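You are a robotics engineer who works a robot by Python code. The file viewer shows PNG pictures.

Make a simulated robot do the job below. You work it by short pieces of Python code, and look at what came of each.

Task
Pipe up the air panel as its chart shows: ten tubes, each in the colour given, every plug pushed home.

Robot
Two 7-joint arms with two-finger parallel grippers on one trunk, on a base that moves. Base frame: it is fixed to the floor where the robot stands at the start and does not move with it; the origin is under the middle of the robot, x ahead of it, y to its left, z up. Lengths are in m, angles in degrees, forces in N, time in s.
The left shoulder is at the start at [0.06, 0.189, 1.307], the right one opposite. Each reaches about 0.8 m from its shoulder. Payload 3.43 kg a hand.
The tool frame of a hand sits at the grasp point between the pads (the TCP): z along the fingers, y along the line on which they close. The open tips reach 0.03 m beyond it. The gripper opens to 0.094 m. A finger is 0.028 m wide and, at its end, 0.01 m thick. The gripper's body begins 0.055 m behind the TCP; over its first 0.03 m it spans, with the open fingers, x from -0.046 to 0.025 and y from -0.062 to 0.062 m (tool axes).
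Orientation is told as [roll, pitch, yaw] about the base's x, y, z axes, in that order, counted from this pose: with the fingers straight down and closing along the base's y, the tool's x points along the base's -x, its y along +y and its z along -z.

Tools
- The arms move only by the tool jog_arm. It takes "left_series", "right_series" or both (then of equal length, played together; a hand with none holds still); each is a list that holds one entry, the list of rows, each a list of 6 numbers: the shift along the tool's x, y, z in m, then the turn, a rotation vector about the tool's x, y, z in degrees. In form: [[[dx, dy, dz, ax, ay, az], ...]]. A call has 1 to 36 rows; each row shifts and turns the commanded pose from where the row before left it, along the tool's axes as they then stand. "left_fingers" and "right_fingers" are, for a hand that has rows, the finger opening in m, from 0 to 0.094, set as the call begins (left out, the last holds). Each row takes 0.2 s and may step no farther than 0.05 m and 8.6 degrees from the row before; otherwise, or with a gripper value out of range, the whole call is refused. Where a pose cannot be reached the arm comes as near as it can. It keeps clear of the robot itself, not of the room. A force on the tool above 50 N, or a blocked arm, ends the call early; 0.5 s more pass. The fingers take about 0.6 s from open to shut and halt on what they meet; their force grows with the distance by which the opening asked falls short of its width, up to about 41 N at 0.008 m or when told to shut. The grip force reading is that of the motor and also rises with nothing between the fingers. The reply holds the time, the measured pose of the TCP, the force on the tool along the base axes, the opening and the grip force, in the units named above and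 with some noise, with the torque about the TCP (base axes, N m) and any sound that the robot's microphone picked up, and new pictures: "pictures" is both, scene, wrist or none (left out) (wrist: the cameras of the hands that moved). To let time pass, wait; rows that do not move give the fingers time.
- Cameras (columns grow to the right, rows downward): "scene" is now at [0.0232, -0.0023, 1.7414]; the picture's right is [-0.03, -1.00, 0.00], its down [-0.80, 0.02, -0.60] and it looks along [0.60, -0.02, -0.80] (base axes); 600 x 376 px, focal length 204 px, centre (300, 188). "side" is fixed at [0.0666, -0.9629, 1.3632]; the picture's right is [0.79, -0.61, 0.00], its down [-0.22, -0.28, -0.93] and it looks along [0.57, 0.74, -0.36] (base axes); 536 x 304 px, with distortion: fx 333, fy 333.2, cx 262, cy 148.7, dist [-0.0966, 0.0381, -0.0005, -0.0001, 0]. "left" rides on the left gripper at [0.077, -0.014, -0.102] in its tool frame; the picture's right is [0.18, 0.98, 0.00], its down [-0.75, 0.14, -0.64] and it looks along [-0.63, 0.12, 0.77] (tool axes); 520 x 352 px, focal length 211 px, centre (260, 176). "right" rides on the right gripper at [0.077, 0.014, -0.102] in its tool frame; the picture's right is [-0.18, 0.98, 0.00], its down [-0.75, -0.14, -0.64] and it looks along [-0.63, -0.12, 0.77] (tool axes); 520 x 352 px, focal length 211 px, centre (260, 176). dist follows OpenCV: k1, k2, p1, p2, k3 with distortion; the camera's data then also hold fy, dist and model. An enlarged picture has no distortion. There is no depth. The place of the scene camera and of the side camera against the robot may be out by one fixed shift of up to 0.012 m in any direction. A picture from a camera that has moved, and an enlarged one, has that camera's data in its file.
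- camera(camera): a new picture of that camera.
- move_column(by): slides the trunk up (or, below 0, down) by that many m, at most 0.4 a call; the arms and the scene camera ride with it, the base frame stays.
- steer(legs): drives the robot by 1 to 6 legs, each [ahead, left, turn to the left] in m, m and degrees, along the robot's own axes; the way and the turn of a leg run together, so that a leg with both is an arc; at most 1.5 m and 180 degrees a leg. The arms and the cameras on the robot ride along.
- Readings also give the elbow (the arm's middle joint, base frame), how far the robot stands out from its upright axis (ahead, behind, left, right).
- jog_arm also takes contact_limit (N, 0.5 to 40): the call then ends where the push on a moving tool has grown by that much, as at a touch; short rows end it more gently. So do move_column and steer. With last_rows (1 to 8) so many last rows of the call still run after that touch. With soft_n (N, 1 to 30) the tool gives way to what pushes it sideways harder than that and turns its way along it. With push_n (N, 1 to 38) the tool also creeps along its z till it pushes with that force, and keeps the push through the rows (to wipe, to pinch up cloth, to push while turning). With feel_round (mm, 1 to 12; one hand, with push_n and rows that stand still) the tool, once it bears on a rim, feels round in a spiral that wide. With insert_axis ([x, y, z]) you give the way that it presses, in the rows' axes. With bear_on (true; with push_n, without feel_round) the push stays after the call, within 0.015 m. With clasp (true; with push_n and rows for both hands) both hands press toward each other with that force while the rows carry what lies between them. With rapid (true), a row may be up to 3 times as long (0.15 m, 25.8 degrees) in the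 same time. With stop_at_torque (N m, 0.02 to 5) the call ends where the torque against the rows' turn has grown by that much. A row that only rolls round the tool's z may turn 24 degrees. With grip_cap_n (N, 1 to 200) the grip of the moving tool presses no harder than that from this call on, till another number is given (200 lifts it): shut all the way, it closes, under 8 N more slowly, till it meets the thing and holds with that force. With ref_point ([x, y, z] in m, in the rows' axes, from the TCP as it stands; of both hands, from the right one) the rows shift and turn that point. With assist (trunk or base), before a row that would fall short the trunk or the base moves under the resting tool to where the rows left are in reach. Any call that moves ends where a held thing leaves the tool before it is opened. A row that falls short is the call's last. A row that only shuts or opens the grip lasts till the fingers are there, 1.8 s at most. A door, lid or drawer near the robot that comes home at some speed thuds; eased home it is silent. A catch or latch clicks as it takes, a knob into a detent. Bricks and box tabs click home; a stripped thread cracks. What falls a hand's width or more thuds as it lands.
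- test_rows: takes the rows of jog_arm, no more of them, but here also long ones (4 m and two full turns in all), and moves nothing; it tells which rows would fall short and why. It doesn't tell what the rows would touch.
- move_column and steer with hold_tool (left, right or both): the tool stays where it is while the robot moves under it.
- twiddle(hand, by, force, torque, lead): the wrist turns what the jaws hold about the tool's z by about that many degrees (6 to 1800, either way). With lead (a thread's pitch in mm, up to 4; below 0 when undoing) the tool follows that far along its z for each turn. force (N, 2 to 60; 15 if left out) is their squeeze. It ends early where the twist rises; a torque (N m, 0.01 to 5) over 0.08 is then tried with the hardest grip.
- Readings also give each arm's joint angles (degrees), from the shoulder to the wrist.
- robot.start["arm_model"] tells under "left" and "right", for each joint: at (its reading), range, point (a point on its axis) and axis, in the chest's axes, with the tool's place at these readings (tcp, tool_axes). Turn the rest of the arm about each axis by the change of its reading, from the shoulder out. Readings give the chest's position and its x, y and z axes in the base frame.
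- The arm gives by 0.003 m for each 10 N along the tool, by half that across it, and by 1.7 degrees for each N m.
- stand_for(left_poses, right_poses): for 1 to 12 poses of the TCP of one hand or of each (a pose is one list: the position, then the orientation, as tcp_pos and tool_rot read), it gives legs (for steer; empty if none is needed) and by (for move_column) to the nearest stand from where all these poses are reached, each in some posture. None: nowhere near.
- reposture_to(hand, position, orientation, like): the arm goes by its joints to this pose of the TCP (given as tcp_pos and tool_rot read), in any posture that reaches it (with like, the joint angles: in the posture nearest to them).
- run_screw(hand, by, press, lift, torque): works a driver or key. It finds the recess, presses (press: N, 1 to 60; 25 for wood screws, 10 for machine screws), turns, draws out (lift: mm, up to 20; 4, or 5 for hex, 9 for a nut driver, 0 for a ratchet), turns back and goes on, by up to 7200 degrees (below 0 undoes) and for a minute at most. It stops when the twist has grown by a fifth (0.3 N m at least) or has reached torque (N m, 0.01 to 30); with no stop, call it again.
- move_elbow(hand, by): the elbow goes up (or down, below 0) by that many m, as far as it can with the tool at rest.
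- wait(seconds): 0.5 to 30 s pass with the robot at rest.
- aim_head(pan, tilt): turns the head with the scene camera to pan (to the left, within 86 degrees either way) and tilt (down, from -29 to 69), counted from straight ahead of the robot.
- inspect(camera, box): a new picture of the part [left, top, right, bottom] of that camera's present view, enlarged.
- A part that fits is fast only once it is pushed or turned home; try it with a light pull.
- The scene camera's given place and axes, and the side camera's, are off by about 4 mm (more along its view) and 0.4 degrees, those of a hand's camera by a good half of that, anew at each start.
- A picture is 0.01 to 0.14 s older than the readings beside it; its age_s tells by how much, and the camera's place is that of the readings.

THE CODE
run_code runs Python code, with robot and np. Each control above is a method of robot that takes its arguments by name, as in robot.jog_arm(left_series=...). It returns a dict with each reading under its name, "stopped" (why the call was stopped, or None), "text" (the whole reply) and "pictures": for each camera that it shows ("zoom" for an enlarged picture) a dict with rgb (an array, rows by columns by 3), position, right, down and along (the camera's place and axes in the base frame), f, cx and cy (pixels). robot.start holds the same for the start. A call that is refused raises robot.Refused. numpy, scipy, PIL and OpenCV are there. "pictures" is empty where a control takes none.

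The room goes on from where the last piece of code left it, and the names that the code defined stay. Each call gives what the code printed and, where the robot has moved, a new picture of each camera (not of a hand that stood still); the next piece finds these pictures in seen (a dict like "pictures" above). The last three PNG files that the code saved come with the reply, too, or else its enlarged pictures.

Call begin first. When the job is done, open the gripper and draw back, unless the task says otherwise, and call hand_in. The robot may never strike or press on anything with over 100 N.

Request:
begin()

```text
The code runs in /workdir/runs/start0.
clock: 0.0
left_tcp_pos: [0.3252, 0.131, 1.2864]
left_tool_rot: [0.1, 0.1, 0.0]
left_wrist_force: [0.0, -0.8, 0.7]
left_moment: [0.02, -0.01, 0.02]
left_finger_gap: 0.0941
left_grip_force: 0.1
left_joint angles: [-12.5, -1.3, 1.5, 126.0, 0.0, 53.8, 12.5]
left_elbow: [0.0926, 0.1823, 1.6233]
right_tcp_pos: [0.3135, -0.1564, 1.2721]
right_tool_rot: [0.0, 0.0, 0.0]
right_wrist_force: [0.0, 0.6, -0.1]
right_moment: [0.0, 0.0, 0.03]
right_finger_gap: 0.0938
right_grip_force: 0.1
right_joint angles: [-7.4, -5.1, 6.1, 128.3, 0.0, 50.6, 7.4]
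right_elbow: [0.0807, -0.1872, 1.6221]
trunk travel left (down, up): [-0.879, 0.111]
robot x, y, heading: [-0.0014, -0.0004, 0.1]
stands out: [0.372, 0.23, 0.267, 0.262]
chest position: [0.0007, -0.0006, 1.3074]
chest axes: [[1.0, 0.0, -0.0006], [0.0, 1.0, 0.0001], [0.0006, -0.0001, 1.0]]
head pan, tilt: [-1.5, 52.9]
at 0 s; pictures: scene, right, left, side
```

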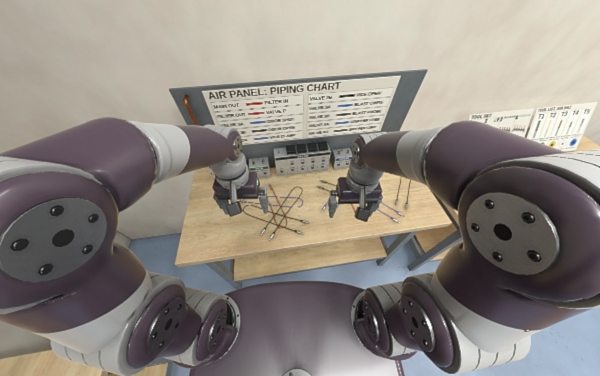

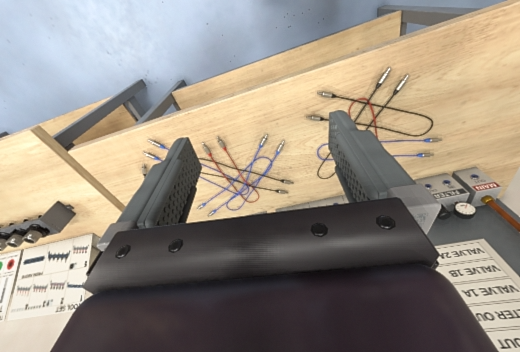

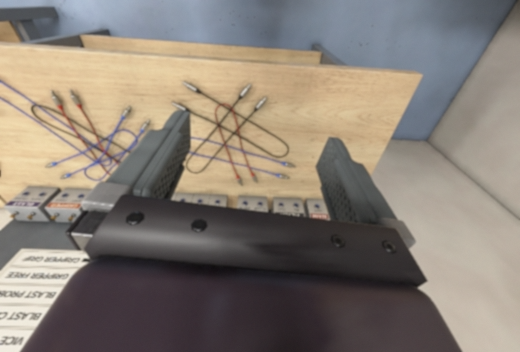

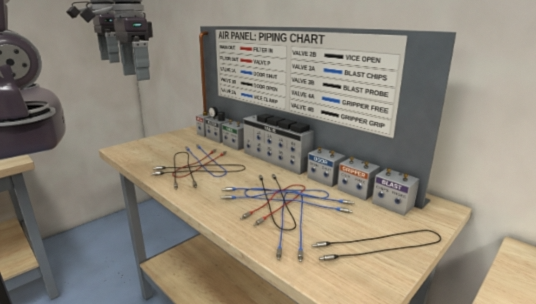

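```python
import time
from PIL import Image
print(robot.start.keys())
print(robot.start['arm_model'])
def save(p,name):
    Image.fromarray(np.asarray(p['rgb']).astype(np.uint8)).save(name)
r=robot.inspect(camera='side',box=[200,20,420,145]); save(r['pictures']['zoom'],'a.png'); print(r['text'])
r=robot.inspect(camera='side',box=[185,95,315,180]); save(r['pictures']['zoom'],'b.png')
r=robot.inspect(camera='side',box=[295,135,435,220]); save(r['pictures']['zoom'],'c.png')
print({k:v for k,v in r['pictures']['zoom'].items() if k!='rgb'}, r['pictures']['zoom']['rgb'].shape)
```

```text
dict_keys(['stopped', 'text', 'clock', 'left_tcp_pos', 'left_tool_rot', 'left_wrist_force', 'left_moment', 'left_finger_gap', 'left_grip_force', 'left_joint angles', 'left_elbow', 'right_tcp_pos', 'right_tool_rot', 'right_wrist_force', 'right_moment', 'right_finger_gap', 'right_grip_force', 'right_joint angles', 'right_elbow', 'trunk travel left (down, up)', 'robot x, y, heading', 'stands out', 'chest position', 'chest axes', 'head pan, tilt', 'pictures', 'arm_model'])
{'left': {'at': [-12.45, -1.29, 1.46, 125.99, 0.0, 53.83, 12.45], 'range': [[-129.0, 129.0], [-18.0, 155.0], [-26.0, 95.0], [2.0, 147.0], [-164.0, 164.0], [-115.0, 55.0], [-172.0, 172.0]], 'point': [[0.0593, 0.1889, -0.0996], [0.0593, 0.1889, 0.0004], [0.0557, 0.1897, 0.1591], [0.09, 0.1821, 0.3178], [0.1782, 0.1626, 0.2948], [0.3232, 0.1306, 0.1863], [0.3233, 0.1306, 0.1163]], 'axis': [[-0.0006, 0.0001, 1.0], [0.2156, 0.9765, 0.0001], [0.2156, 0.9765, 0.0001], [0.2156, 0.9765, 0.0001], [-0.7886, 0.1741, 0.5897], [0.2157, 0.9765, 0.0001], [-0.0006, 0.0, 1.0]], 'slides': [False, False, False, False, False, False, False], 'tcp': [0.3234, 0.1306, -0.0187], 'tool_axes': [[-1.0, 0.0001, -0.0006], [0.0001, 1.0, 0.0], [0.0006, 0.0, -1.0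]]}, 'right': {'at': [-7.43, -5.08, 6.12, 128.33, 0.0, 50.63, 7.44], 'range': [[-129.0, 129.0], [-18.0, 155.0], [-26.0, 95.0], [2.0, 147.0], [-164.0, 164.0], [-115.0, 55.0], [-172.0, 172.0]], 'point': [[0.0593, -0.1888, -0.0996], [0.0593, -0.1888, 0.0004], [0.0452, -0.1906, 0.1586], [0.0824, -0.1857, 0.3167], [0.1706, -0.1742, 0.2887], [0.3116, -0.1558, 0.1721], [0.3117, -0.1558, 0.1021]], 'axis': [[0.0006, -0.0001, -1.0], [-0.1294, 0.9916, -0.0001], [-0.1294, 0.9916, -0.0001], [-0.1294, 0.9916, -0.0001], [0.7669, 0.1, -0.6339], [-0.1294, 0.9916, -0.0001], [0.0006, -0.0001, -1.0]], 'slides': [False, False, False, False, False, False, False], 'tcp': [0.3117, -0.1558, -0.0329], 'tool_axes': [[-1.0, 0.0, -0.0006], [0.0, 1.0, -0.0001], [0.0006, -0.0001, -1.0]]}}
2.37 times; it has an f, cx and cy of its own
{'position': array([ 0.0666, -0.9629,  1.3632]), 'right': array([ 0.7903, -0.6127,  0.    ]), 'down': array([-0.2182, -0.2815, -0.9344]), 'along': array([ 0.5725,  0.7385, -0.3562]), 'f': 1167.3, 'cx': -102.1, 'cy': 48.9, 'age_s': 0.127} (306, 536, 3)
at 0 s; pictures: a.png, b.png, c.png
```

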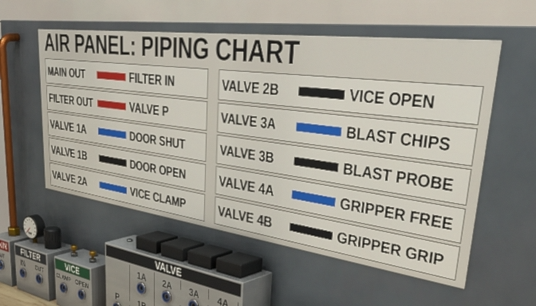

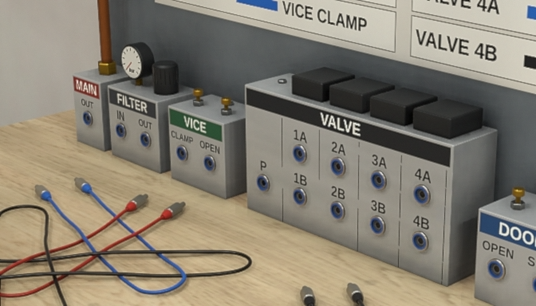

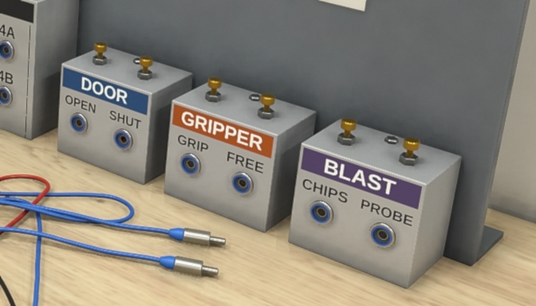

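```python
r=robot.inspect(camera='side',box=[140,130,260,205]); save(r['pictures']['zoom'],'a.png'); print(r['text'])
r=robot.inspect(camera='side',box=[210,160,370,270]); save(r['pictures']['zoom'],'b.png')
r=robot.inspect(camera='scene',box=[200,130,440,260]); save(r['pictures']['zoom'],'c.png')
```

```text
4.03 times; it has an f, cx and cy of its own
at 0 s; pictures: a.png, b.png, c.png
```

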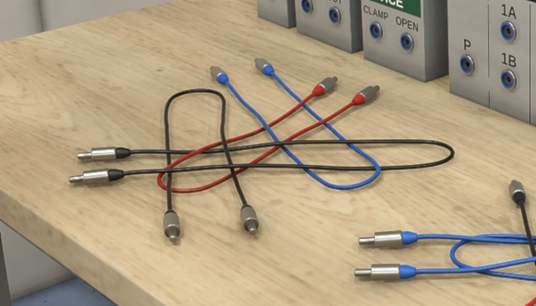

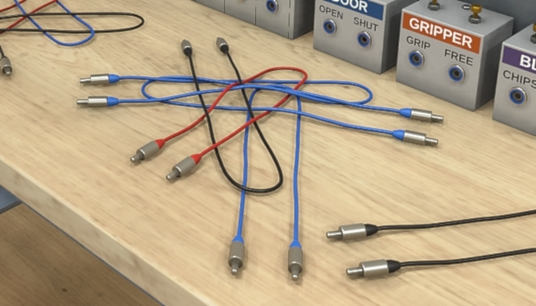

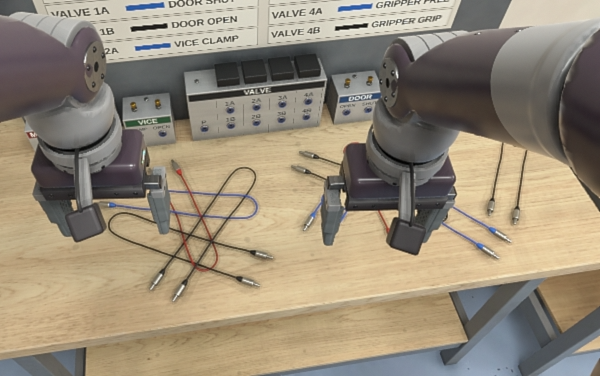

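```python
import cv2
from scipy.spatial.transform import Rotation as Rot
np.set_printoptions(precision=4,suppress=True,linewidth=150)
R0=np.diag([-1.,1,-1])
def rpy2R(rpy): return Rot.from_euler('xyz',rpy,degrees=True).as_matrix()@R0
def R2rpy(R): return Rot.from_matrix(R@R0.T).as_euler('xyz',degrees=True)
def ray(p,u,v):
    d=np.array(p['along'])+np.array(p['right'])*(u-p['cx'])/p['f']+np.array(p['down'])*(v-p['cy'])/p.get('fy',p['f'])
    return np.array(p['position'],float),d/np.linalg.norm(d)
def proj(p,X):
    d=np.asarray(X,float)-np.array(p['position'])
    z=d@np.array(p['along'])
    return np.stack([p['cx']+p['f']*(d@np.array(p['right']))/z,p['cy']+p.get('fy',p['f'])*(d@np.array(p['down']))/z],-1)
def tri(rays):
    A=np.zeros((3,3));b=np.zeros(3)
    for o,d in rays:
        M=np.eye(3)-np.outer(d,d);A+=M;b+=M@o
    X=np.linalg.solve(A,b)
    return X,[float(np.linalg.norm(np.cross(X-o,d))) for o,d in rays]
def onz(p,u,v,z):
    o,d=ray(p,u,v);return o+d*(z-o[2])/d[2]
def onx(p,u,v,x):
    o,d=ray(p,u,v);return o+d*(x-o[0])/d[0]
def zoom(cam,box,name=None):
    r=robot.inspect(camera=cam,box=[int(round(b)) for b in box]);p=r['pictures']['zoom']
    if name: save(p,name)
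    return p
sc=r['pictures']['zoom']
s1=zoom('side',[185,95,315,180]); s2=zoom('side',[140,130,260,205])
for n,a,b in [('P',(205,128),(263,183)),('1A',(231,111),(301,154)),('1B',(232,125),(301,196)),('4A',(307,101),(422,194)),('4B',(305,114),(421,240)),('vopen',(164,133),(209,163))]:
    print(n,tri([ray(sc,*a),ray(s1,*b)]))
for n,a,b in [('blk1',(273,258),(252,234)),('blk2',(260,286),(174,241)),('blk3',(174,301),(70,180)),('blk4',(152,290),(78,157))]:
    print(n,tri([ray(sc,*a),ray(s2,*b)]))
print({k:v for k,v in robot.start['pictures']['left'].items() if k!='rgb'})
print({k:v for k,v in robot.start['pictures']['side'].items() if k!='rgb'})
```

```text
P (array([0.7984, 0.0778, 0.8875]), [0.005638426731997082, 0.0056384267319972165])
1A (array([0.8054, 0.0173, 0.9359]), [0.007354242249512346, 0.007354242249512676])
1B (array([0.8059, 0.0168, 0.888 ]), [0.006045079209251603, 0.006045079209251549])
4A (array([ 0.8298, -0.1516,  0.9356]), [0.0058108584648077595, 0.005810858464808132])
4B (array([ 0.8334, -0.151 ,  0.8866]), [0.003384614013723118, 0.003384614013723102])
vopen (array([0.7845, 0.1687, 0.8892]), [0.0058189066589531555, 0.00581890665895298])
blk1 (array([ 0.4859, -0.0595,  0.8531]), [0.004146449576230444, 0.0041464495762304895])
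blk2 (array([ 0.4296, -0.0321,  0.853 ]), [0.005166976550778767, 0.005166976550778696])
blk3 (array([0.4034, 0.1266, 0.8554]), [0.00532246600415874, 0.00532246600415851])
blk4 (array([0.4262, 0.1687, 0.8559]), [0.005713157128961569, 0.00571315712896166])
{'position': array([0.2479, 0.1161, 1.3884]), 'right': array([-0.1847,  0.9828,  0.0009]), 'down': array([0.7536, 0.141 , 0.6419]), 'along': array([ 0.6307,  0.1192, -0.7667]), 'f': 211.2, 'cx': 260.0, 'cy': 176.0, 'age_s': 0.109}
{'position': array([ 0.0666, -0.9629,  1.3632]), 'right': array([ 0.7903, -0.6127,  0.    ]), 'down': array([-0.2182, -0.2815, -0.9344]), 'along': array([ 0.5725,  0.7385, -0.3562]), 'f': 333.0, 'cx': 262.0, 'cy': 148.7, 'fy': 333.2, 'dist': array([-0.0966,  0.0381, -0.0005, -0.0001,  0.    ]), 'model': 'radial', 'age_s': 0.127}
at 0 s; pictures: 008_zoom.png, 009_zoom.png
```

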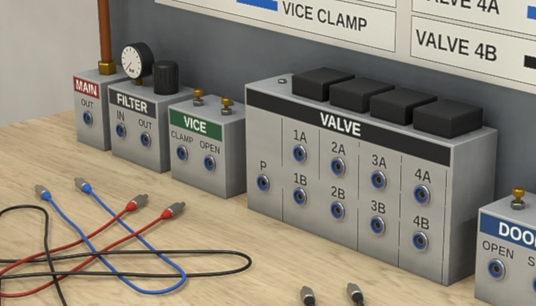

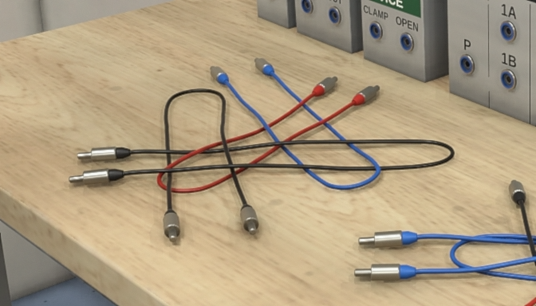

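```python
S={'r':robot.start}
def upd(r):
    S['r']=r;return r
def pose(h,r=None):
    r=r or S['r'];return np.array(r[h+'_tcp_pos'],float),rpy2R(r[h+'_tool_rot'])
def mkrows(p0,Ra,p1,Rb,step=0.04,astep=7.5,n=None):
    rv=Rot.from_matrix(Ra.T@Rb).as_rotvec()
    if n is None: n=max(1,int(np.ceil(np.linalg.norm(p1-p0)/step)),int(np.ceil(np.degrees(np.linalg.norm(rv))/astep)))
    rows=[];R=Ra.copy();dR=Rot.from_rotvec(rv/n).as_matrix()
    for i in range(n):
        rows.append([float(x) for x in list(R.T@((p1-p0)/n))+list(np.degrees(rv/n))]);R=R@dR
    return rows
def brief(r,hs=('left','right')):
    for h in hs:
        print(h,np.array(r[h+'_tcp_pos']),np.array(r[h+'_tool_rot']),'F',r[h+'_wrist_force'],'gap',r[h+'_finger_gap'],'gf',r[h+'_grip_force'],'q',r[h+'_joint angles'])
    if r['stopped']: print('STOPPED',r['stopped'])
pl,Rl=pose('left');pr,Rr=pose('right')
a=mkrows(pl,Rl,np.array([0.22,0.45,1.28]),rpy2R([0,0,45]),n=10)
b=mkrows(pr,Rr,np.array([0.22,-0.45,1.28]),rpy2R([0,0,-45]),n=10)
print(robot.test_rows(left_series=[a],right_series=[b])['text'])
r=upd(robot.jog_arm(left_series=[a],right_series=[b]));print(r['text'])
```

```text
every row is in reach
clock: 2.6
left_tcp_pos: [0.2217, 0.4528, 1.2815]
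left_tool_rot: [-0.1, 0.2, 44.9]
left_wrist_force: [-0.4, 0.5, -1.0]
left_moment: [-0.02, -0.04, -0.01]
left_finger_gap: 0.0941
left_grip_force: 0.0
left_joint angles: [58.7, 4.8, 3.3, 117.9, 0.2, 54.3, -13.9]
left_elbow: [0.0948, 0.2502, 1.6148]
right_tcp_pos: [0.2192, -0.45, 1.2837]
right_tool_rot: [0.0, 0.1, -45.0]
right_wrist_force: [0.4, -0.3, 0.2]
right_moment: [0.02, 0.04, -0.02]
right_finger_gap: 0.0938
right_grip_force: 0.0
right_joint angles: [58.5, 2.9, 5.7, 116.6, 0.0, 55.0, -13.5]
right_elbow: [0.0938, -0.2452, 1.6159]
left joints allow a turn about the tool's z of: [150.0, -180.0]
right joints allow a turn about the tool's z of: [180.0, -160.0]
trunk travel left (down, up): [-0.879, 0.111]
robot x, y, heading: [-0.0014, -0.0004, 0.1]
stands out: [0.276, 0.23, 0.507, 0.505]
chest position: [0.0002, -0.0005, 1.3074]
chest axes: [[1.0, 0.0, -0.0002], [0.0, 1.0, 0.0], [0.0002, 0.0, 1.0]]
head pan, tilt: [-1.5, 52.9]
at 3 s; pictures: scene, right, left, side
```

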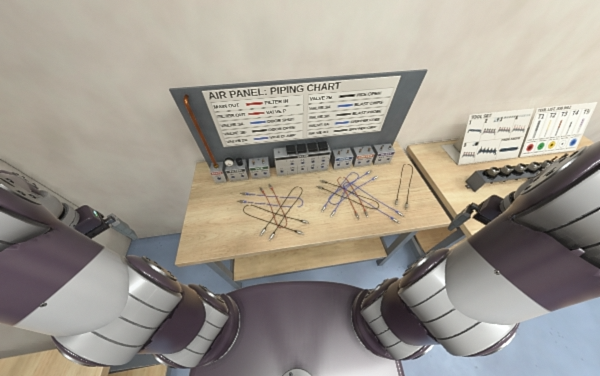

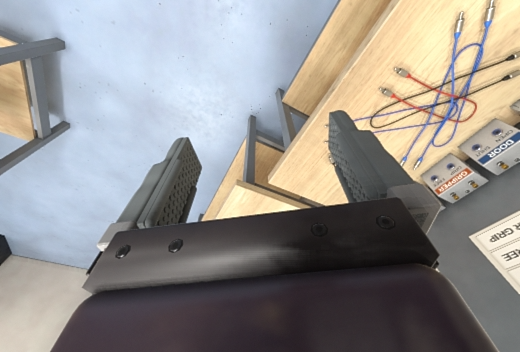

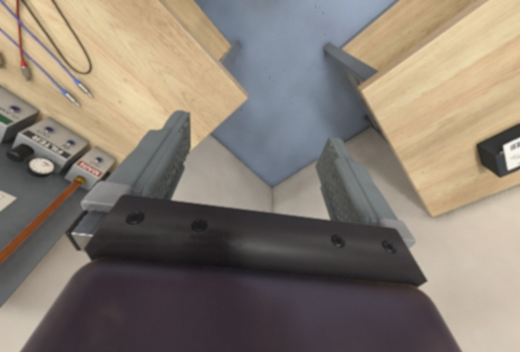

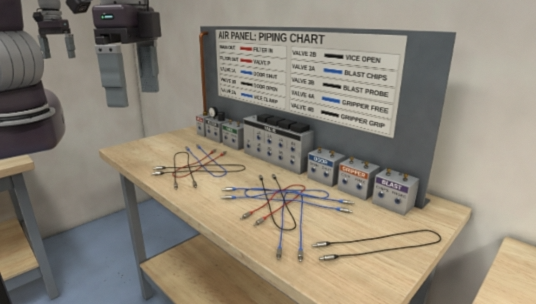

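```python
import os
def tiles(cam,box,nx,ny,ov=3):
    l,t,rr,b=box;out=[]
    for j in range(ny):
        for i in range(nx):
            bx=[l+(rr-l)*i/nx-ov,t+(b-t)*j/ny-ov,l+(rr-l)*(i+1)/nx+ov,t+(b-t)*(j+1)/ny+ov]
            out.append(zoom(cam,bx))
    return out
def warp(ps,P):
    H,W=P.shape[:2];out=np.zeros((H,W,3),np.uint8);best=np.full((H,W),-1e9)
    for p in ps:
        uv=proj(p,P.reshape(-1,3)).reshape(H,W,2).astype(np.float32)
        h,w=p['rgb'].shape[:2]
        m=np.minimum(np.minimum(uv[...,0],w-uv[...,0]),np.minimum(uv[...,1],h-uv[...,1]))
        im=cv2.remap(np.ascontiguousarray(p['rgb']).astype(np.uint8),uv[...,0]-0.5,uv[...,1]-0.5,cv2.INTER_CUBIC)
        k=(m>0.5)&(m>best);out[k]=im[k];best[k]=m[k]
    return out
def topmap(ps,x0,x1,y0,y1,z,res=0.001,name=None,grid=0.05):
    xs=np.arange(x1,x0,-res);ys=np.arange(y1,y0,-res)
    P=np.stack(list(np.meshgrid(xs,ys,indexing='ij'))+[np.full((len(xs),len(ys)),z)],-1)
    im=warp(ps,P)
    if grid:
        for x in np.arange(np.ceil(x0/grid)*grid,x1,grid):
            v=int(round((x1-x)/res));cv2.line(im,(0,v),(12,v),(255,255,0),1);cv2.putText(im,'%.2f'%x,(14,v+4),0,0.4,(0,0,0),1)
        for y in np.arange(np.ceil(y0/grid)*grid,y1,grid):
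            u=int(round((y1-y)/res));cv2.line(im,(u,0),(u,12),(255,255,0),1);cv2.putText(im,'%.2f'%y,(u-14,24),0,0.4,(255,255,0),1)
    if name: Image.fromarray(im).save(name)
    return im
T0=tiles('scene',[170,135,455,270],3,3)
im=topmap(T0,0.30,0.95,-0.75,0.50,0.85,res=0.001,name='map.png')
```

```text
at 3 s; pictures: map.png
```

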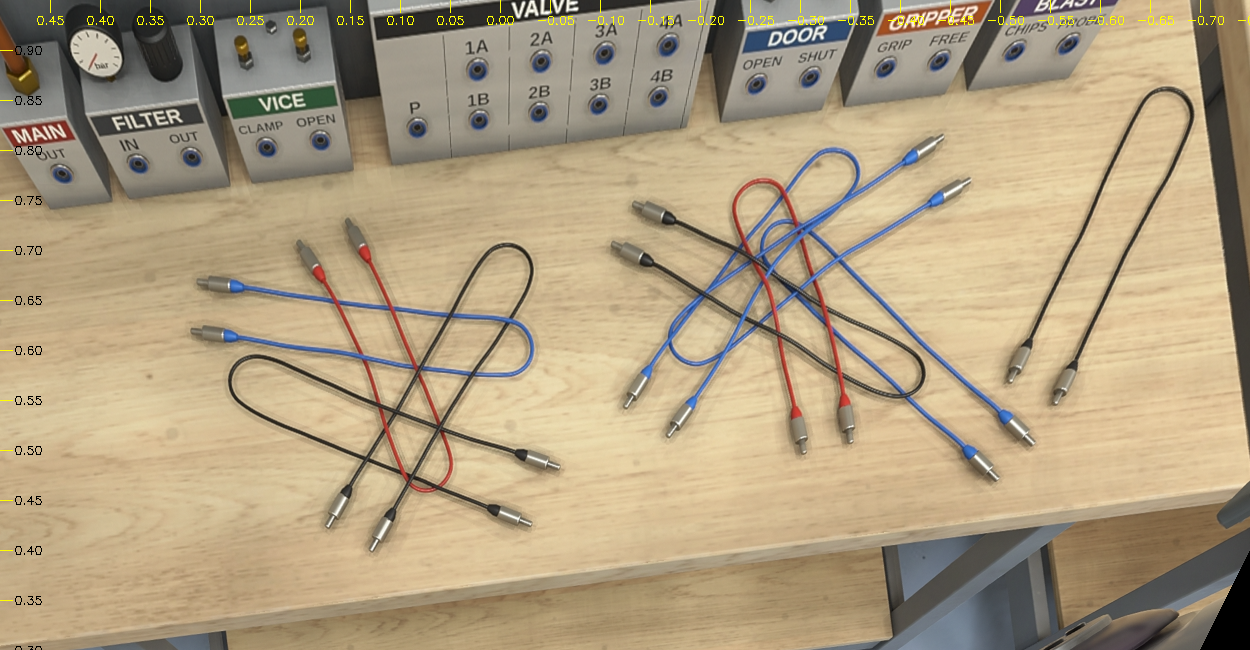

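```python
print(robot.stand_for(left_poses=[[0.73,0.41,0.9,0,-25,7.4],[0.77,0.1,0.9,0,-25,7.4]])['text'])
print(robot.stand_for(right_poses=[[0.79,-0.05,0.9,0,-25,7.4],[0.82,-0.3,0.9,0,-25,7.4]])['text'])
print(robot.stand_for(right_poses=[[0.79,-0.05,0.9,0,-25,7.4],[0.85,-0.53,0.9,0,-25,7.4]])['text'])
print(rpy2R([0,-25,0]))
p=zoom('side',[80,0,170,120],'a.png')
a=topmap([zoom('scene',[238,183,312,242])],0.40,0.74,-0.08,0.33,0.85,res=0.0005,name='b.png')
a=topmap([zoom('scene',[313,165,408,225])],0.46,0.83,-0.55,-0.1,0.85,res=0.0005,name='c.png')
```

```text
legs: [[0.15, 0.0, 0.0]]
by: -0.2
legs: [[0.15, -0.075, 0.0], [0.0, 0.0, 15.0]]
by: -0.2
legs: [[0.15, -0.225, 0.0], [0.0, 0.0, 30.0]]
by: -0.2
[[-0.9063  0.      0.4226]
 [ 0.      1.      0.    ]
 [-0.4226  0.     -0.9063]]
at 3 s; pictures: scene, side, a.png, b.png, c.png
```

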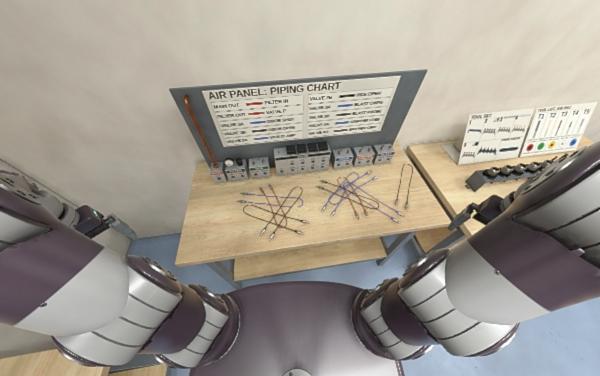

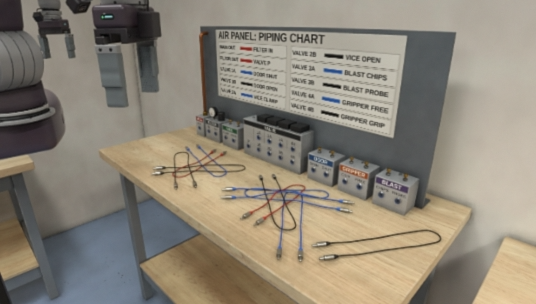

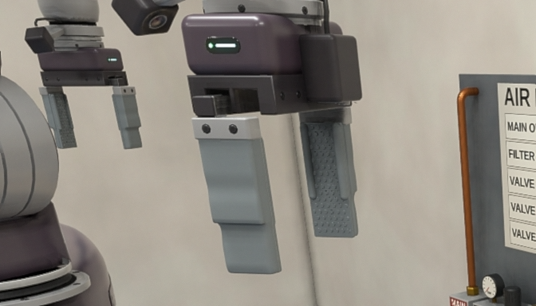

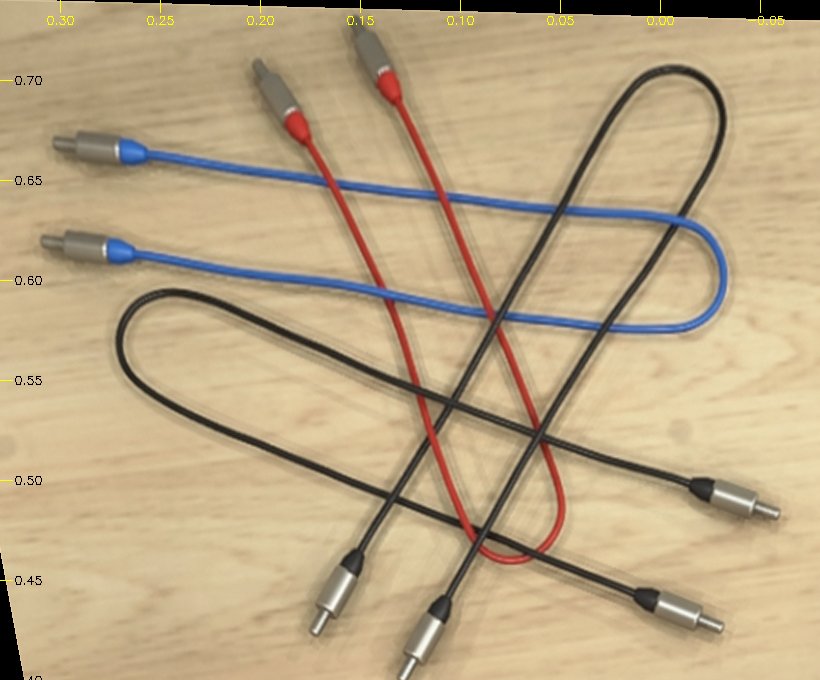

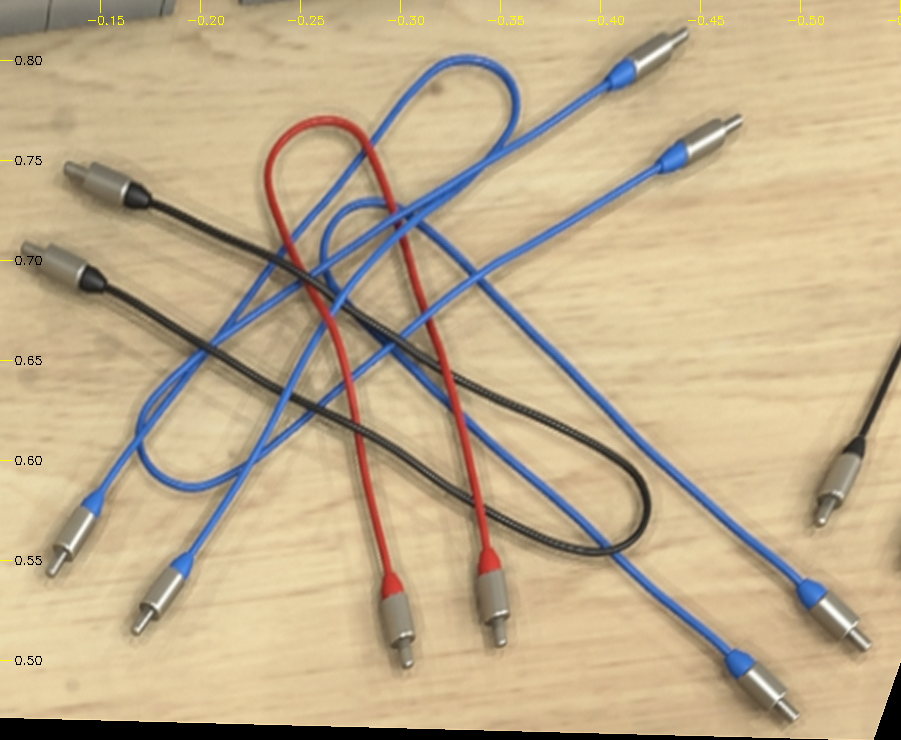

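```python
t0=time.time()
PSI=np.radians(7.35)
RP=Rot.from_euler('z',PSI).as_matrix()
def W(a,b,z): return RP@np.array([a,b,z],float)
def Pn(X): return np.asarray(X,float)@RP
def drive_to(a,b,head=7.35,**kw):
    x,y,h=S['r']['robot x, y, heading']
    tgt=W(a,b,0);d=Rot.from_euler('z',-h,degrees=True).as_matrix()@(tgt-np.array([x,y,0]))
    r=upd(robot.steer(legs=[[float(d[0]),float(d[1]),float(head-h)]],**kw))
    x,y,h=r['robot x, y, heading'];print('base',Pn([x,y,0]),h,r['stopped'],r['stands out'])
    return r
r=drive_to(0.09,-0.10)
r=upd(robot.move_column(by=-0.1));print(r['text'])
print(time.time()-t0)
```

```text
base [ 0.0992 -0.0948  0.    ] 7.2 None [0.278, 0.258, 0.505, 0.506]
clock: 6.2
left_tcp_pos: [0.2734, 0.3944, 1.1825]
left_tool_rot: [-0.2, 0.1, 52.2]
left_wrist_force: [-0.4, 0.6, 0.7]
left_moment: [-0.05, 0.0, -0.02]
left_finger_gap: 0.0941
left_grip_force: 0.0
left_joint angles: [58.6, 4.3, 3.8, 117.6, 0.1, 54.2, -13.7]
left_elbow: [0.1734, 0.1736, 1.5169]
right_tcp_pos: [0.3866, -0.5011, 1.1833]
right_tool_rot: [-0.1, -0.1, -37.8]
right_wrist_force: [0.6, -0.5, -0.1]
right_moment: [0.01, 0.01, -0.03]
right_finger_gap: 0.0938
right_grip_force: 0.0
right_joint angles: [58.3, 3.1, 5.1, 117.0, -0.1, 54.9, -13.3]
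right_elbow: [0.2348, -0.311, 1.5167]
trunk travel left (down, up): [-0.779, 0.211]
robot x, y, heading: [0.1104, -0.0812, 7.2]
stands out: [0.276, 0.259, 0.506, 0.505]
chest position: [0.1095, -0.0832, 1.2063]
chest axes: [[0.9922, 0.1246, -0.0001], [-0.1246, 0.9922, 0.0], [0.0001, 0.0, 1.0]]
head pan, tilt: [-1.5, 52.9]
3.37910532951355
at 6 s; pictures: scene, right, left, side
```

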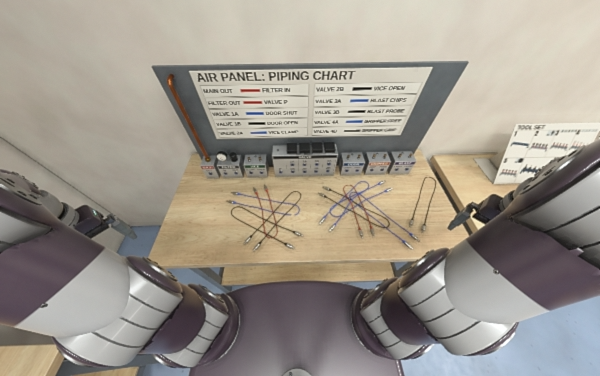

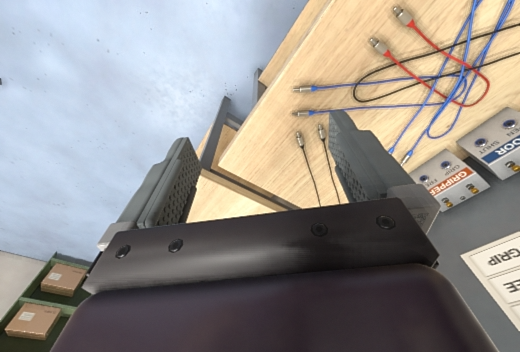

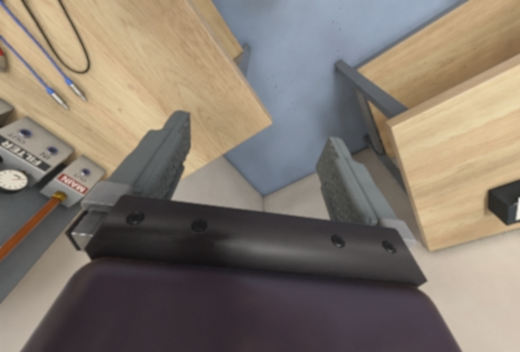

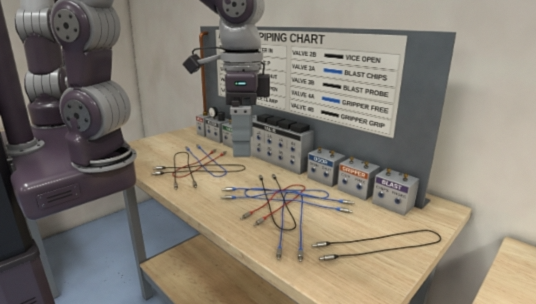

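```python
AM=robot.start['arm_model']
def fk(h,q,full=False):
    m=AM[h];R=np.eye(3);t=np.zeros(3);pts=[];axs=[]
    for i in range(7):
        ax=np.array(m['axis'][i]);ax=ax/np.linalg.norm(ax);p=np.array(m['point'][i])
        pts.append(R@p+t);axs.append(R@ax)
        Ri=cv2.Rodrigues(ax*np.radians(q[i]-m['at'][i]))[0]
        t=t+R@(p-Ri@p);R=R@Ri
    P=R@np.array(m['tcp'])+t;T=R@np.array(m['tool_axes']).T
    return (P,T,np.array(pts),np.array(axs)) if full else (P,T)
def chest(r=None):
    r=r or S['r'];return np.array(r['chest position']),np.array(r['chest axes']).T
for h in ('left','right'):
    P,T=fk(h,S['r'][h+'_joint angles']);c,C=chest();print(c+C@P,R2rpy(C@T),pose(h)[0])
def ik(h,P,T,q0,it=60):
    lo,hi=np.array(AM[h]['range']).T;q=np.clip(np.array(q0,float),lo+1,hi-1)
    for k in range(it):
        p,R,pts,axs=fk(h,q,True)
        e=np.r_[P-p,0.2*cv2.Rodrigues(T@R.T)[0].ravel()]
        if np.linalg.norm(e)<2e-4: break
        J=np.vstack([np.cross(axs,p-pts).T,0.2*axs.T])
        free=np.ones(7)
        for _ in range(3):
            Jf=J*free
            dq=np.degrees(Jf.T@np.linalg.solve(Jf@Jf.T+1e-4*np.eye(6),e))
            bad=((q<=lo+1.01)&(dq<0))|((q>=hi-1.01)&(dq>0))
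            if not bad.any():break
            free[bad]=0
        dq*=min(1,20/max(1e-9,np.abs(dq).max()))
        q=np.clip(q+dq,lo+1,hi-1)
    return q,np.linalg.norm(e)
def bbox(cam,X,m=0.02):
    p=seen[cam];uv=proj(p,np.asarray(X));return [uv[:,0].min()-3,uv[:,1].min()-3,uv[:,0].max()+3,uv[:,1].max()+3]
p=zoom('side',[200,85,290,165],'a.png');sf=p
p=zoom('side',[335,155,425,215],'b.png')
p=zoom('scene',[262,132,362,185],'c.png')
```

```text
[0.2719 0.3932 1.1826] [-0.0765 -0.1206 52.1105] [0.2734 0.3944 1.1825]
[ 0.3837 -0.5017  1.185 ] [ -0.0401   0.0921 -37.7747] [ 0.3866 -0.5011  1.1833]
at 6 s; pictures: a.png, b.png, c.png
```

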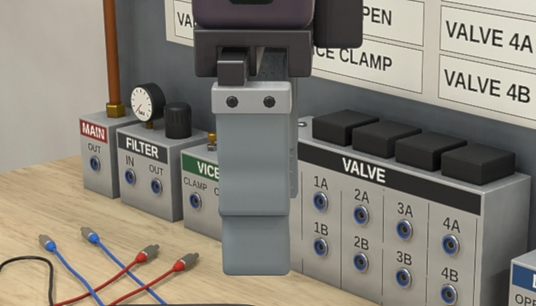

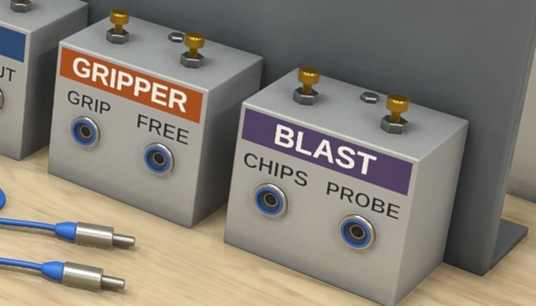

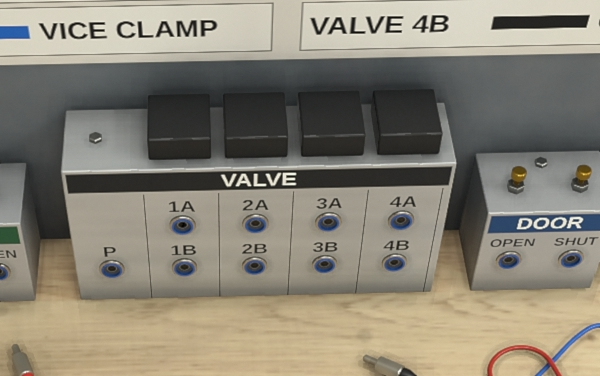

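```python
for i in range(3):
    r=robot.camera(camera='right');p=r['pictures']['right'];print(p['position'],p['along'],list(r.keys()))
for i in range(4):
    r=upd(robot.wait(seconds=0.5));print(r['right_tcp_pos'],r['right_tool_rot'],r['right_joint angles'],r['right_wrist_force'],r['robot x, y, heading'])
def TR(yaw=0,tilt=23,roll=0):
    # yaw relative to panel normal
    return Rot.from_euler('z',PSI+np.radians(yaw)).as_matrix()@Rot.from_euler('x',roll,degrees=True).as_matrix()@rpy2R([0,-tilt,0])
def ppose(h):
    p,R=pose(h);return Pn(p),R2rpy(RP.T@R)
def go(h,P,R,fingers=None,step=0.04,astep=7.5,test=True,n=None,tail=0,**kw):
    p0,Ra=pose(h);rows=mkrows(p0,Ra,np.asarray(P,float),R,step,astep,n)+[[0.]*6]*tail
    a={h+'_series':[rows]}
    if test:
        t=robot.test_rows(**a)['text']
        if 'every row is in reach' not in t:
            raise RuntimeError(t)
    if fingers is not None:a[h+'_fingers']=float(fingers)
    r=upd(robot.jog_arm(**a,**kw))
    if r['stopped']:print('STOPPED:',r['stopped'])
    return r
r=go('right',W(0.62,-0.25,0.98),TR());print(r['text'])
```

```text
[ 0.3334 -0.4441  1.2872] [ 0.4233 -0.4815 -0.7674] ['stopped', 'text', 'taken', 'pictures']
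[ 0.3334 -0.4441  1.2872] [ 0.4233 -0.4815 -0.7674] ['stopped', 'text', 'taken', 'pictures']
[ 0.3334 -0.4441  1.2872] [ 0.4233 -0.4815 -0.7674] ['stopped', 'text', 'taken', 'pictures']
[0.3866, -0.5011, 1.1829] [-0.1, 0.0, -37.8] [58.3, 3.1, 5.1, 117.0, -0.1, 54.8, -13.3] [-0.4, 0.2, -0.3] [0.1104, -0.0812, 7.2]
[0.3867, -0.5011, 1.1829] [-0.1, -0.1, -37.8] [58.3, 3.1, 5.1, 117.0, -0.1, 54.8, -13.3] [-0.2, -0.1, 0.3] [0.1104, -0.0812, 7.2]
[0.3867, -0.5011, 1.1829] [-0.1, -0.1, -37.8] [58.3, 3.1, 5.2, 117.0, -0.1, 54.8, -13.3] [0.0, -0.2, -0.2] [0.1104, -0.0812, 7.2]
[0.3866, -0.5011, 1.1828] [-0.1, -0.1, -37.8] [58.3, 3.1, 5.2, 117.0, -0.1, 54.8, -13.3] [0.4, -0.5, -0.2] [0.1104, -0.0812, 7.2]
clock: 11.7
left_tcp_pos: [0.2747, 0.3955, 1.1808]
left_tool_rot: [-0.2, 0.2, 52.2]
left_wrist_force: [-0.4, 0.3, -0.2]
left_moment: [0.02, 0.03, 0.01]
left_finger_gap: 0.0941
left_grip_force: 0.0
left_joint angles: [58.7, 4.4, 3.9, 117.7, 0.1, 54.1, -13.7]
left_elbow: [0.1743, 0.1751, 1.5171]
right_tcp_pos: [0.6457, -0.17, 0.9798]
right_tool_rot: [0.0, -23.0, 7.4]
right_wrist_force: [-0.4, -0.3, 0.1]
right_moment: [0.01, 0.02, 0.01]
right_finger_gap: 0.0938
right_grip_force: 0.0
right_joint angles: [-5.1, 26.7, 34.8, 91.3, -23.4, 4.7, 27.8]
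right_elbow: [0.4158, -0.2112, 1.3958]
right joints allow a turn about the tool's z of: [160.0, -310.0]
trunk travel left (down, up): [-0.779, 0.211]
robot x, y, heading: [0.1104, -0.0812, 7.2]
stands out: [0.546, 0.258, 0.508, 0.266]
chest position: [0.1106, -0.0813, 1.2067]
chest axes: [[0.9922, 0.1247, -0.0011], [-0.1247, 0.9922, -0.0007], [0.001, 0.0008, 1.0]]
head pan, tilt: [-1.5, 52.9]
at 12 s; pictures: scene, right, side
```

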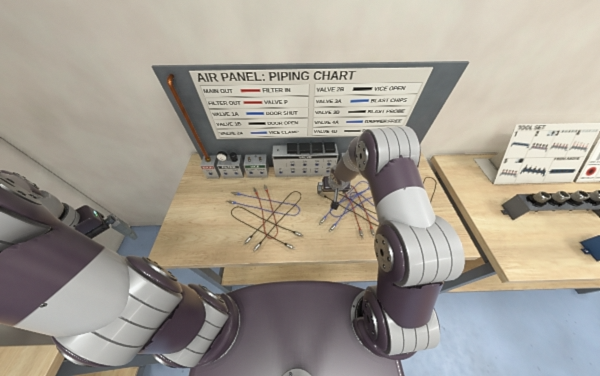

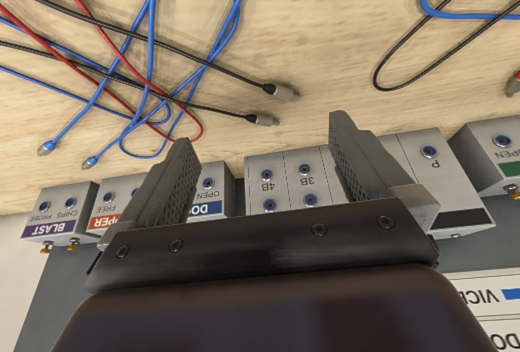

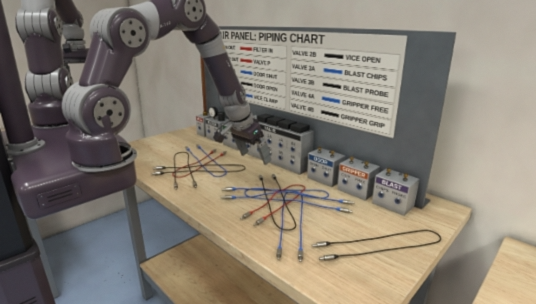

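```python
def facemap(ps,b0,b1,z0,z1,a,res=0.0005,name=None):
    bs=np.arange(b1,b0,-res);zs=np.arange(z1,z0,-res)
    Z,B=np.meshgrid(zs,bs,indexing='ij')
    P=np.stack([np.full_like(Z,a),B,Z],-1)@RP.T
    im=warp(ps,P)
    if name:Image.fromarray(im).save(name)
    return im
im=facemap(T0,-0.70,0.38,0.83,1.03,0.802,res=0.0008,name='a.png')
hsv=cv2.cvtColor(im,cv2.COLOR_RGB2HSV)
m=((hsv[...,0]>100)&(hsv[...,0]<125)&(hsv[...,1]>90)).astype(np.uint8)
n,lab,st,ce=cv2.connectedComponentsWithStats(cv2.dilate(m,np.ones((3,3))))
L=[]
for i in range(1,n):
    if 12<st[i,2]<30 and 12<st[i,3]<30: L.append((0.38-ce[i,0]*0.0008,1.03-ce[i,1]*0.0008))
L.sort(reverse=True);print(np.array(L),len(L))
```

```text
[[ 0.3267  0.8734]
 [ 0.2515  0.8731]
 [ 0.1994  0.8732]
 [ 0.1251  0.8732]
 [ 0.0726  0.8734]
 [-0.0231  0.8726]
 [-0.083   0.9244]
 [-0.0834  0.873 ]
 [-0.1419  0.9241]
 [-0.1423  0.8733]
 [-0.2007  0.9237]
 [-0.2008  0.8729]
 [-0.2594  0.9245]
 [-0.2597  0.8728]
 [-0.3561  0.8734]
 [-0.4087  0.8731]
 [-0.4827  0.8733]
 [-0.5355  0.8733]
 [-0.6091  0.8733]
 [-0.6617  0.8733]] 20
at 12 s; pictures: a.png
```

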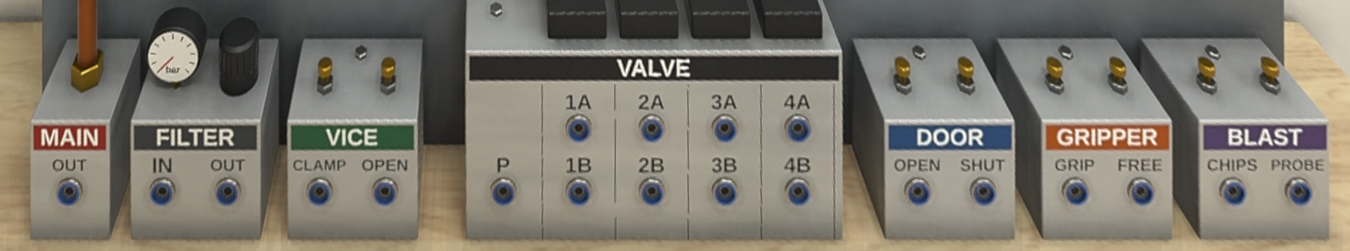

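```python
names=['MAIN','FIN','FOUT','VCLAMP','VOPEN','P','1A','1B','2A','2B','3A','3B','4A','4B','DOPEN','DSHUT','GGRIP','GFREE','CHIPS','PROBE']
SK={n:np.array([0.795,b,z+0.011]) for n,(b,z) in zip(names,L)}
def cam(h): return robot.camera(camera=h)['pictures'][h]
def zat(h,X,mag=6,p=None,name=None,flip=True):
    p=p or cam(h);u,v=proj(p,X);H,Wd=p['rgb'].shape[:2];w=Wd/mag;hh=H/mag
    l=np.clip(u-w/2,0,Wd-w-1);t=np.clip(v-hh/2,0,H-hh-1)
    z=zoom(h,[l,t,l+w,t+hh])
    if name:
        im=z['rgb'][::-1,::-1] if (flip and h in('left','right')) else z['rgb']
        Image.fromarray(np.ascontiguousarray(im)).save(name)
    return z
r=go('right',W(0.70,-0.24,0.95),TR());brief(r,['right'])
z=zat('right',W(*SK['4B']),name='a.png')
z=zat('side',W(*SK['4B']),name='b.png')
```

```text
right [ 0.725  -0.1472  0.9502] [  0.  -23.    7.4] F [-0.1, -0.2, -0.1] gap 0.0938 gf 0.1 q [-5.7, 48.4, 19.3, 76.8, -9.5, 12.8, 14.4]
at 13 s; pictures: scene, right, side, a.png, b.png
```

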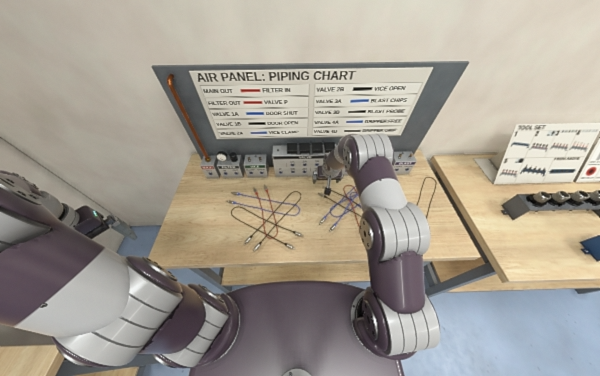

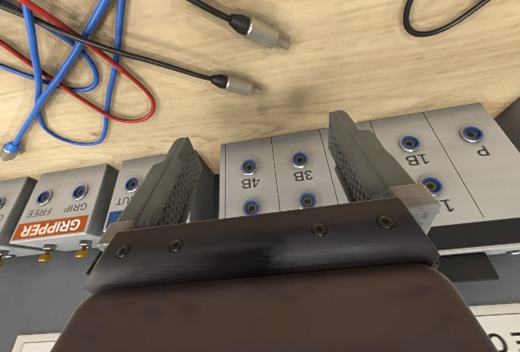

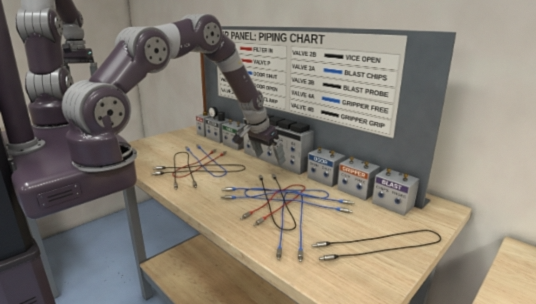

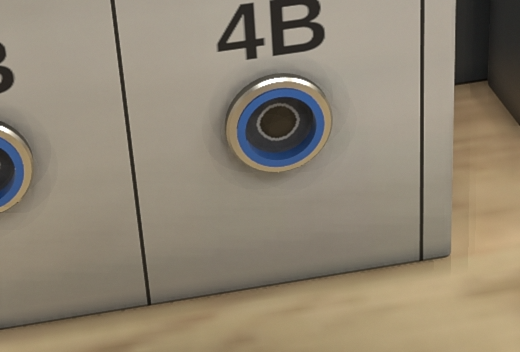

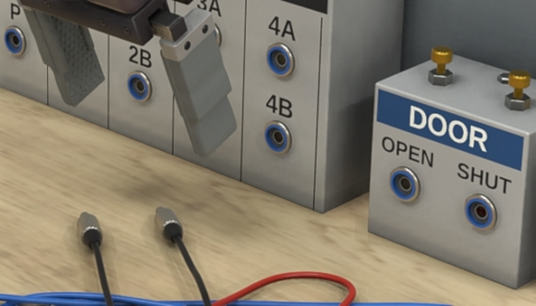

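```python
from scipy.optimize import least_squares
from scipy.ndimage import map_coordinates,gaussian_filter
def ringfit(p,X,half=0.02,res=0.0001):
    im=facemap([p],X[1]-half,X[1]+half,X[2]-half,X[2]+half,X[0],res).astype(float)
    bl=gaussian_filter((im[...,2]-im[...,0])/(im.sum(-1)+30),2)
    N=im.shape[0]
    k=np.zeros((201,201),np.float32);cv2.circle(k,(100,100),70,1,16);k2=np.zeros_like(k);cv2.circle(k2,(100,100),92,1,10);k=k/k.sum()-k2/k2.sum()
    sc=cv2.filter2D(np.clip(bl,-0.03,0.2).astype(np.float32),-1,k,borderType=cv2.BORDER_CONSTANT)
    v,u=np.unravel_index(sc.argmax(),sc.shape);c=np.array([u,v],float)
    if sc.max()<0.05:return None
    for it in range(2):
        th=np.linspace(0,2*np.pi,72,endpoint=False);rs=np.arange(64,100,0.5)
        U=c[0]+np.outer(np.cos(th),rs);V=c[1]+np.outer(np.sin(th),rs)
        pr=map_coordinates(bl,[V,U],order=1);g=np.gradient(pr,axis=1);j=g.argmin(1);ok=g.min(1)<-0.002
        if ok.sum()<40:return None
        pts=np.stack([U[np.arange(72),j],V[np.arange(72),j]],1)[ok]
        f=least_squares(lambda x:np.linalg.norm(pts-x[:2],axis=1)-x[2],[c[0],c[1],80],loss='soft_l1',f_scale=1.0)
        c=f.x[:2]
    inl=(np.abs(f.fun)<4).sum()
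    return np.array([X[0],X[1]+half-c[0]*res,X[2]+half-c[1]*res]),f.x[2]*res,inl
OCC={'right':[np.array([[178,130],[195,135],[207,165],[200,215],[330,200],[322,108],[348,105],[385,135],[450,190],[450,260],[520,352],[30,352],[90,235]])],
     'left':[np.array([[172,103],[195,105],[195,160],[178,195],[328,212],[310,165],[328,130],[350,135],[420,225],[432,285],[480,352],[0,352],[65,240],[80,190],[140,130]])]}
def visible(h,p,X,mar=10):
    u,v=proj(p,X)
    if (np.asarray(X)-p['position'])@p['along']<0.03 or not(15<u<505 and 15<v<337):return False
    return all(cv2.pointPolygonTest(o.astype(np.float32),(float(u),float(v)),True)<-mar for o in OCC[h])
OBS=[]
def collect(h,maxn=7,maxd=0.33):
    upd(robot.wait(seconds=0.5));p=cam(h);P,R=pose(h);c=0
    for n in sorted(names,key=lambda n:np.linalg.norm(W(*SK[n])-p['position'])):
        X=W(*SK[n])
        if np.linalg.norm(X-p['position'])>maxd or not visible(h,p,X):continue
        z=zat(h,X,p=p);f=ringfit(z,SK[n])
        if f is None or f[2]<55: print('  skip',n,f);continue
        d=W(*f[0])-z['position'];Cm=np.array([z['right'],z['down'],z['along']]);dc=Cm@d
        OBS.append(dict(h=h,n=n,pos=np.array(z['position']),C=Cm,d=dc/np.linalg.norm(dc),P=P,R=R));c+=1
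        print('  ',n,f[0],round(f[1],4),f[2])
        if c>=maxn:break
collect('right')
for (a,b,z,yaw,tilt,roll) in [(0.70,-0.22,0.99,0,10,0),(0.70,-0.27,0.96,30,25,0),(0.70,-0.2,0.97,-30,25,0),(0.70,-0.25,0.98,0,42,0)]:
    go('right',W(a,b,z),TR(yaw,tilt,roll));print(a,b,z);collect('right')
Image.fromarray(cam('right')['rgb']).save('a.png')
```

```text
3B [ 0.795  -0.2069  0.8937] 0.0084 72
   4B [ 0.795  -0.2639  0.8936] 0.0085 72
   1B [ 0.795  -0.0933  0.8939] 0.0085 72
   P [ 0.795  -0.0347  0.8939] 0.0085 72
0.7 -0.22 0.99
   3A [ 0.795  -0.2076  0.9447] 0.0084 72
   4A [ 0.795  -0.2647  0.9447] 0.0085 72
   3B [ 0.795  -0.2077  0.8956] 0.0084 72
   4B [ 0.795  -0.2648  0.8956] 0.0085 72
   P [ 0.795  -0.0354  0.8958] 0.0083 55
0.7 -0.27 0.96
   4A [ 0.795  -0.2664  0.9444] 0.0085 72
   DOPEN [ 0.795  -0.3599  0.8951] 0.0085 72
   3A [ 0.795  -0.2094  0.9444] 0.0085 72
   4B [ 0.795  -0.2664  0.8953] 0.0085 72
   DSHUT [ 0.795  -0.4112  0.895 ] 0.0085 72
   3B [ 0.795  -0.2095  0.8954] 0.0085 72
0.7 -0.2 0.97
   1A [ 0.795  -0.0905  0.9436] 0.0085 72
   2B [ 0.795  -0.1477  0.8945] 0.0085 72
   1B [ 0.795  -0.0907  0.8945] 0.0085 72
   4A [ 0.795  -0.2621  0.9438] 0.0085 72
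   3B [ 0.795  -0.2049  0.8945] 0.0085 72
   4B [ 0.795  -0.2622  0.8946] 0.0085 72
   DOPEN [ 0.795  -0.3563  0.8947] 0.0086 72
0.7 -0.25 0.98
   4A [ 0.795  -0.2638  0.9424] 0.0085 72
   3A [ 0.795  -0.2062  0.9424] 0.0085 72
   4B [ 0.795  -0.2639  0.8928] 0.0086 72
   3B [ 0.795  -0.2063  0.8928] 0.0085 72
   2B [ 0.795  -0.1489  0.8929] 0.0086 72
   1A [ 0.795  -0.0915  0.9424] 0.0086 72
   DOPEN [ 0.795  -0.3586  0.8928] 0.0086 72
at 22 s; pictures: scene, right, side, a.png
```

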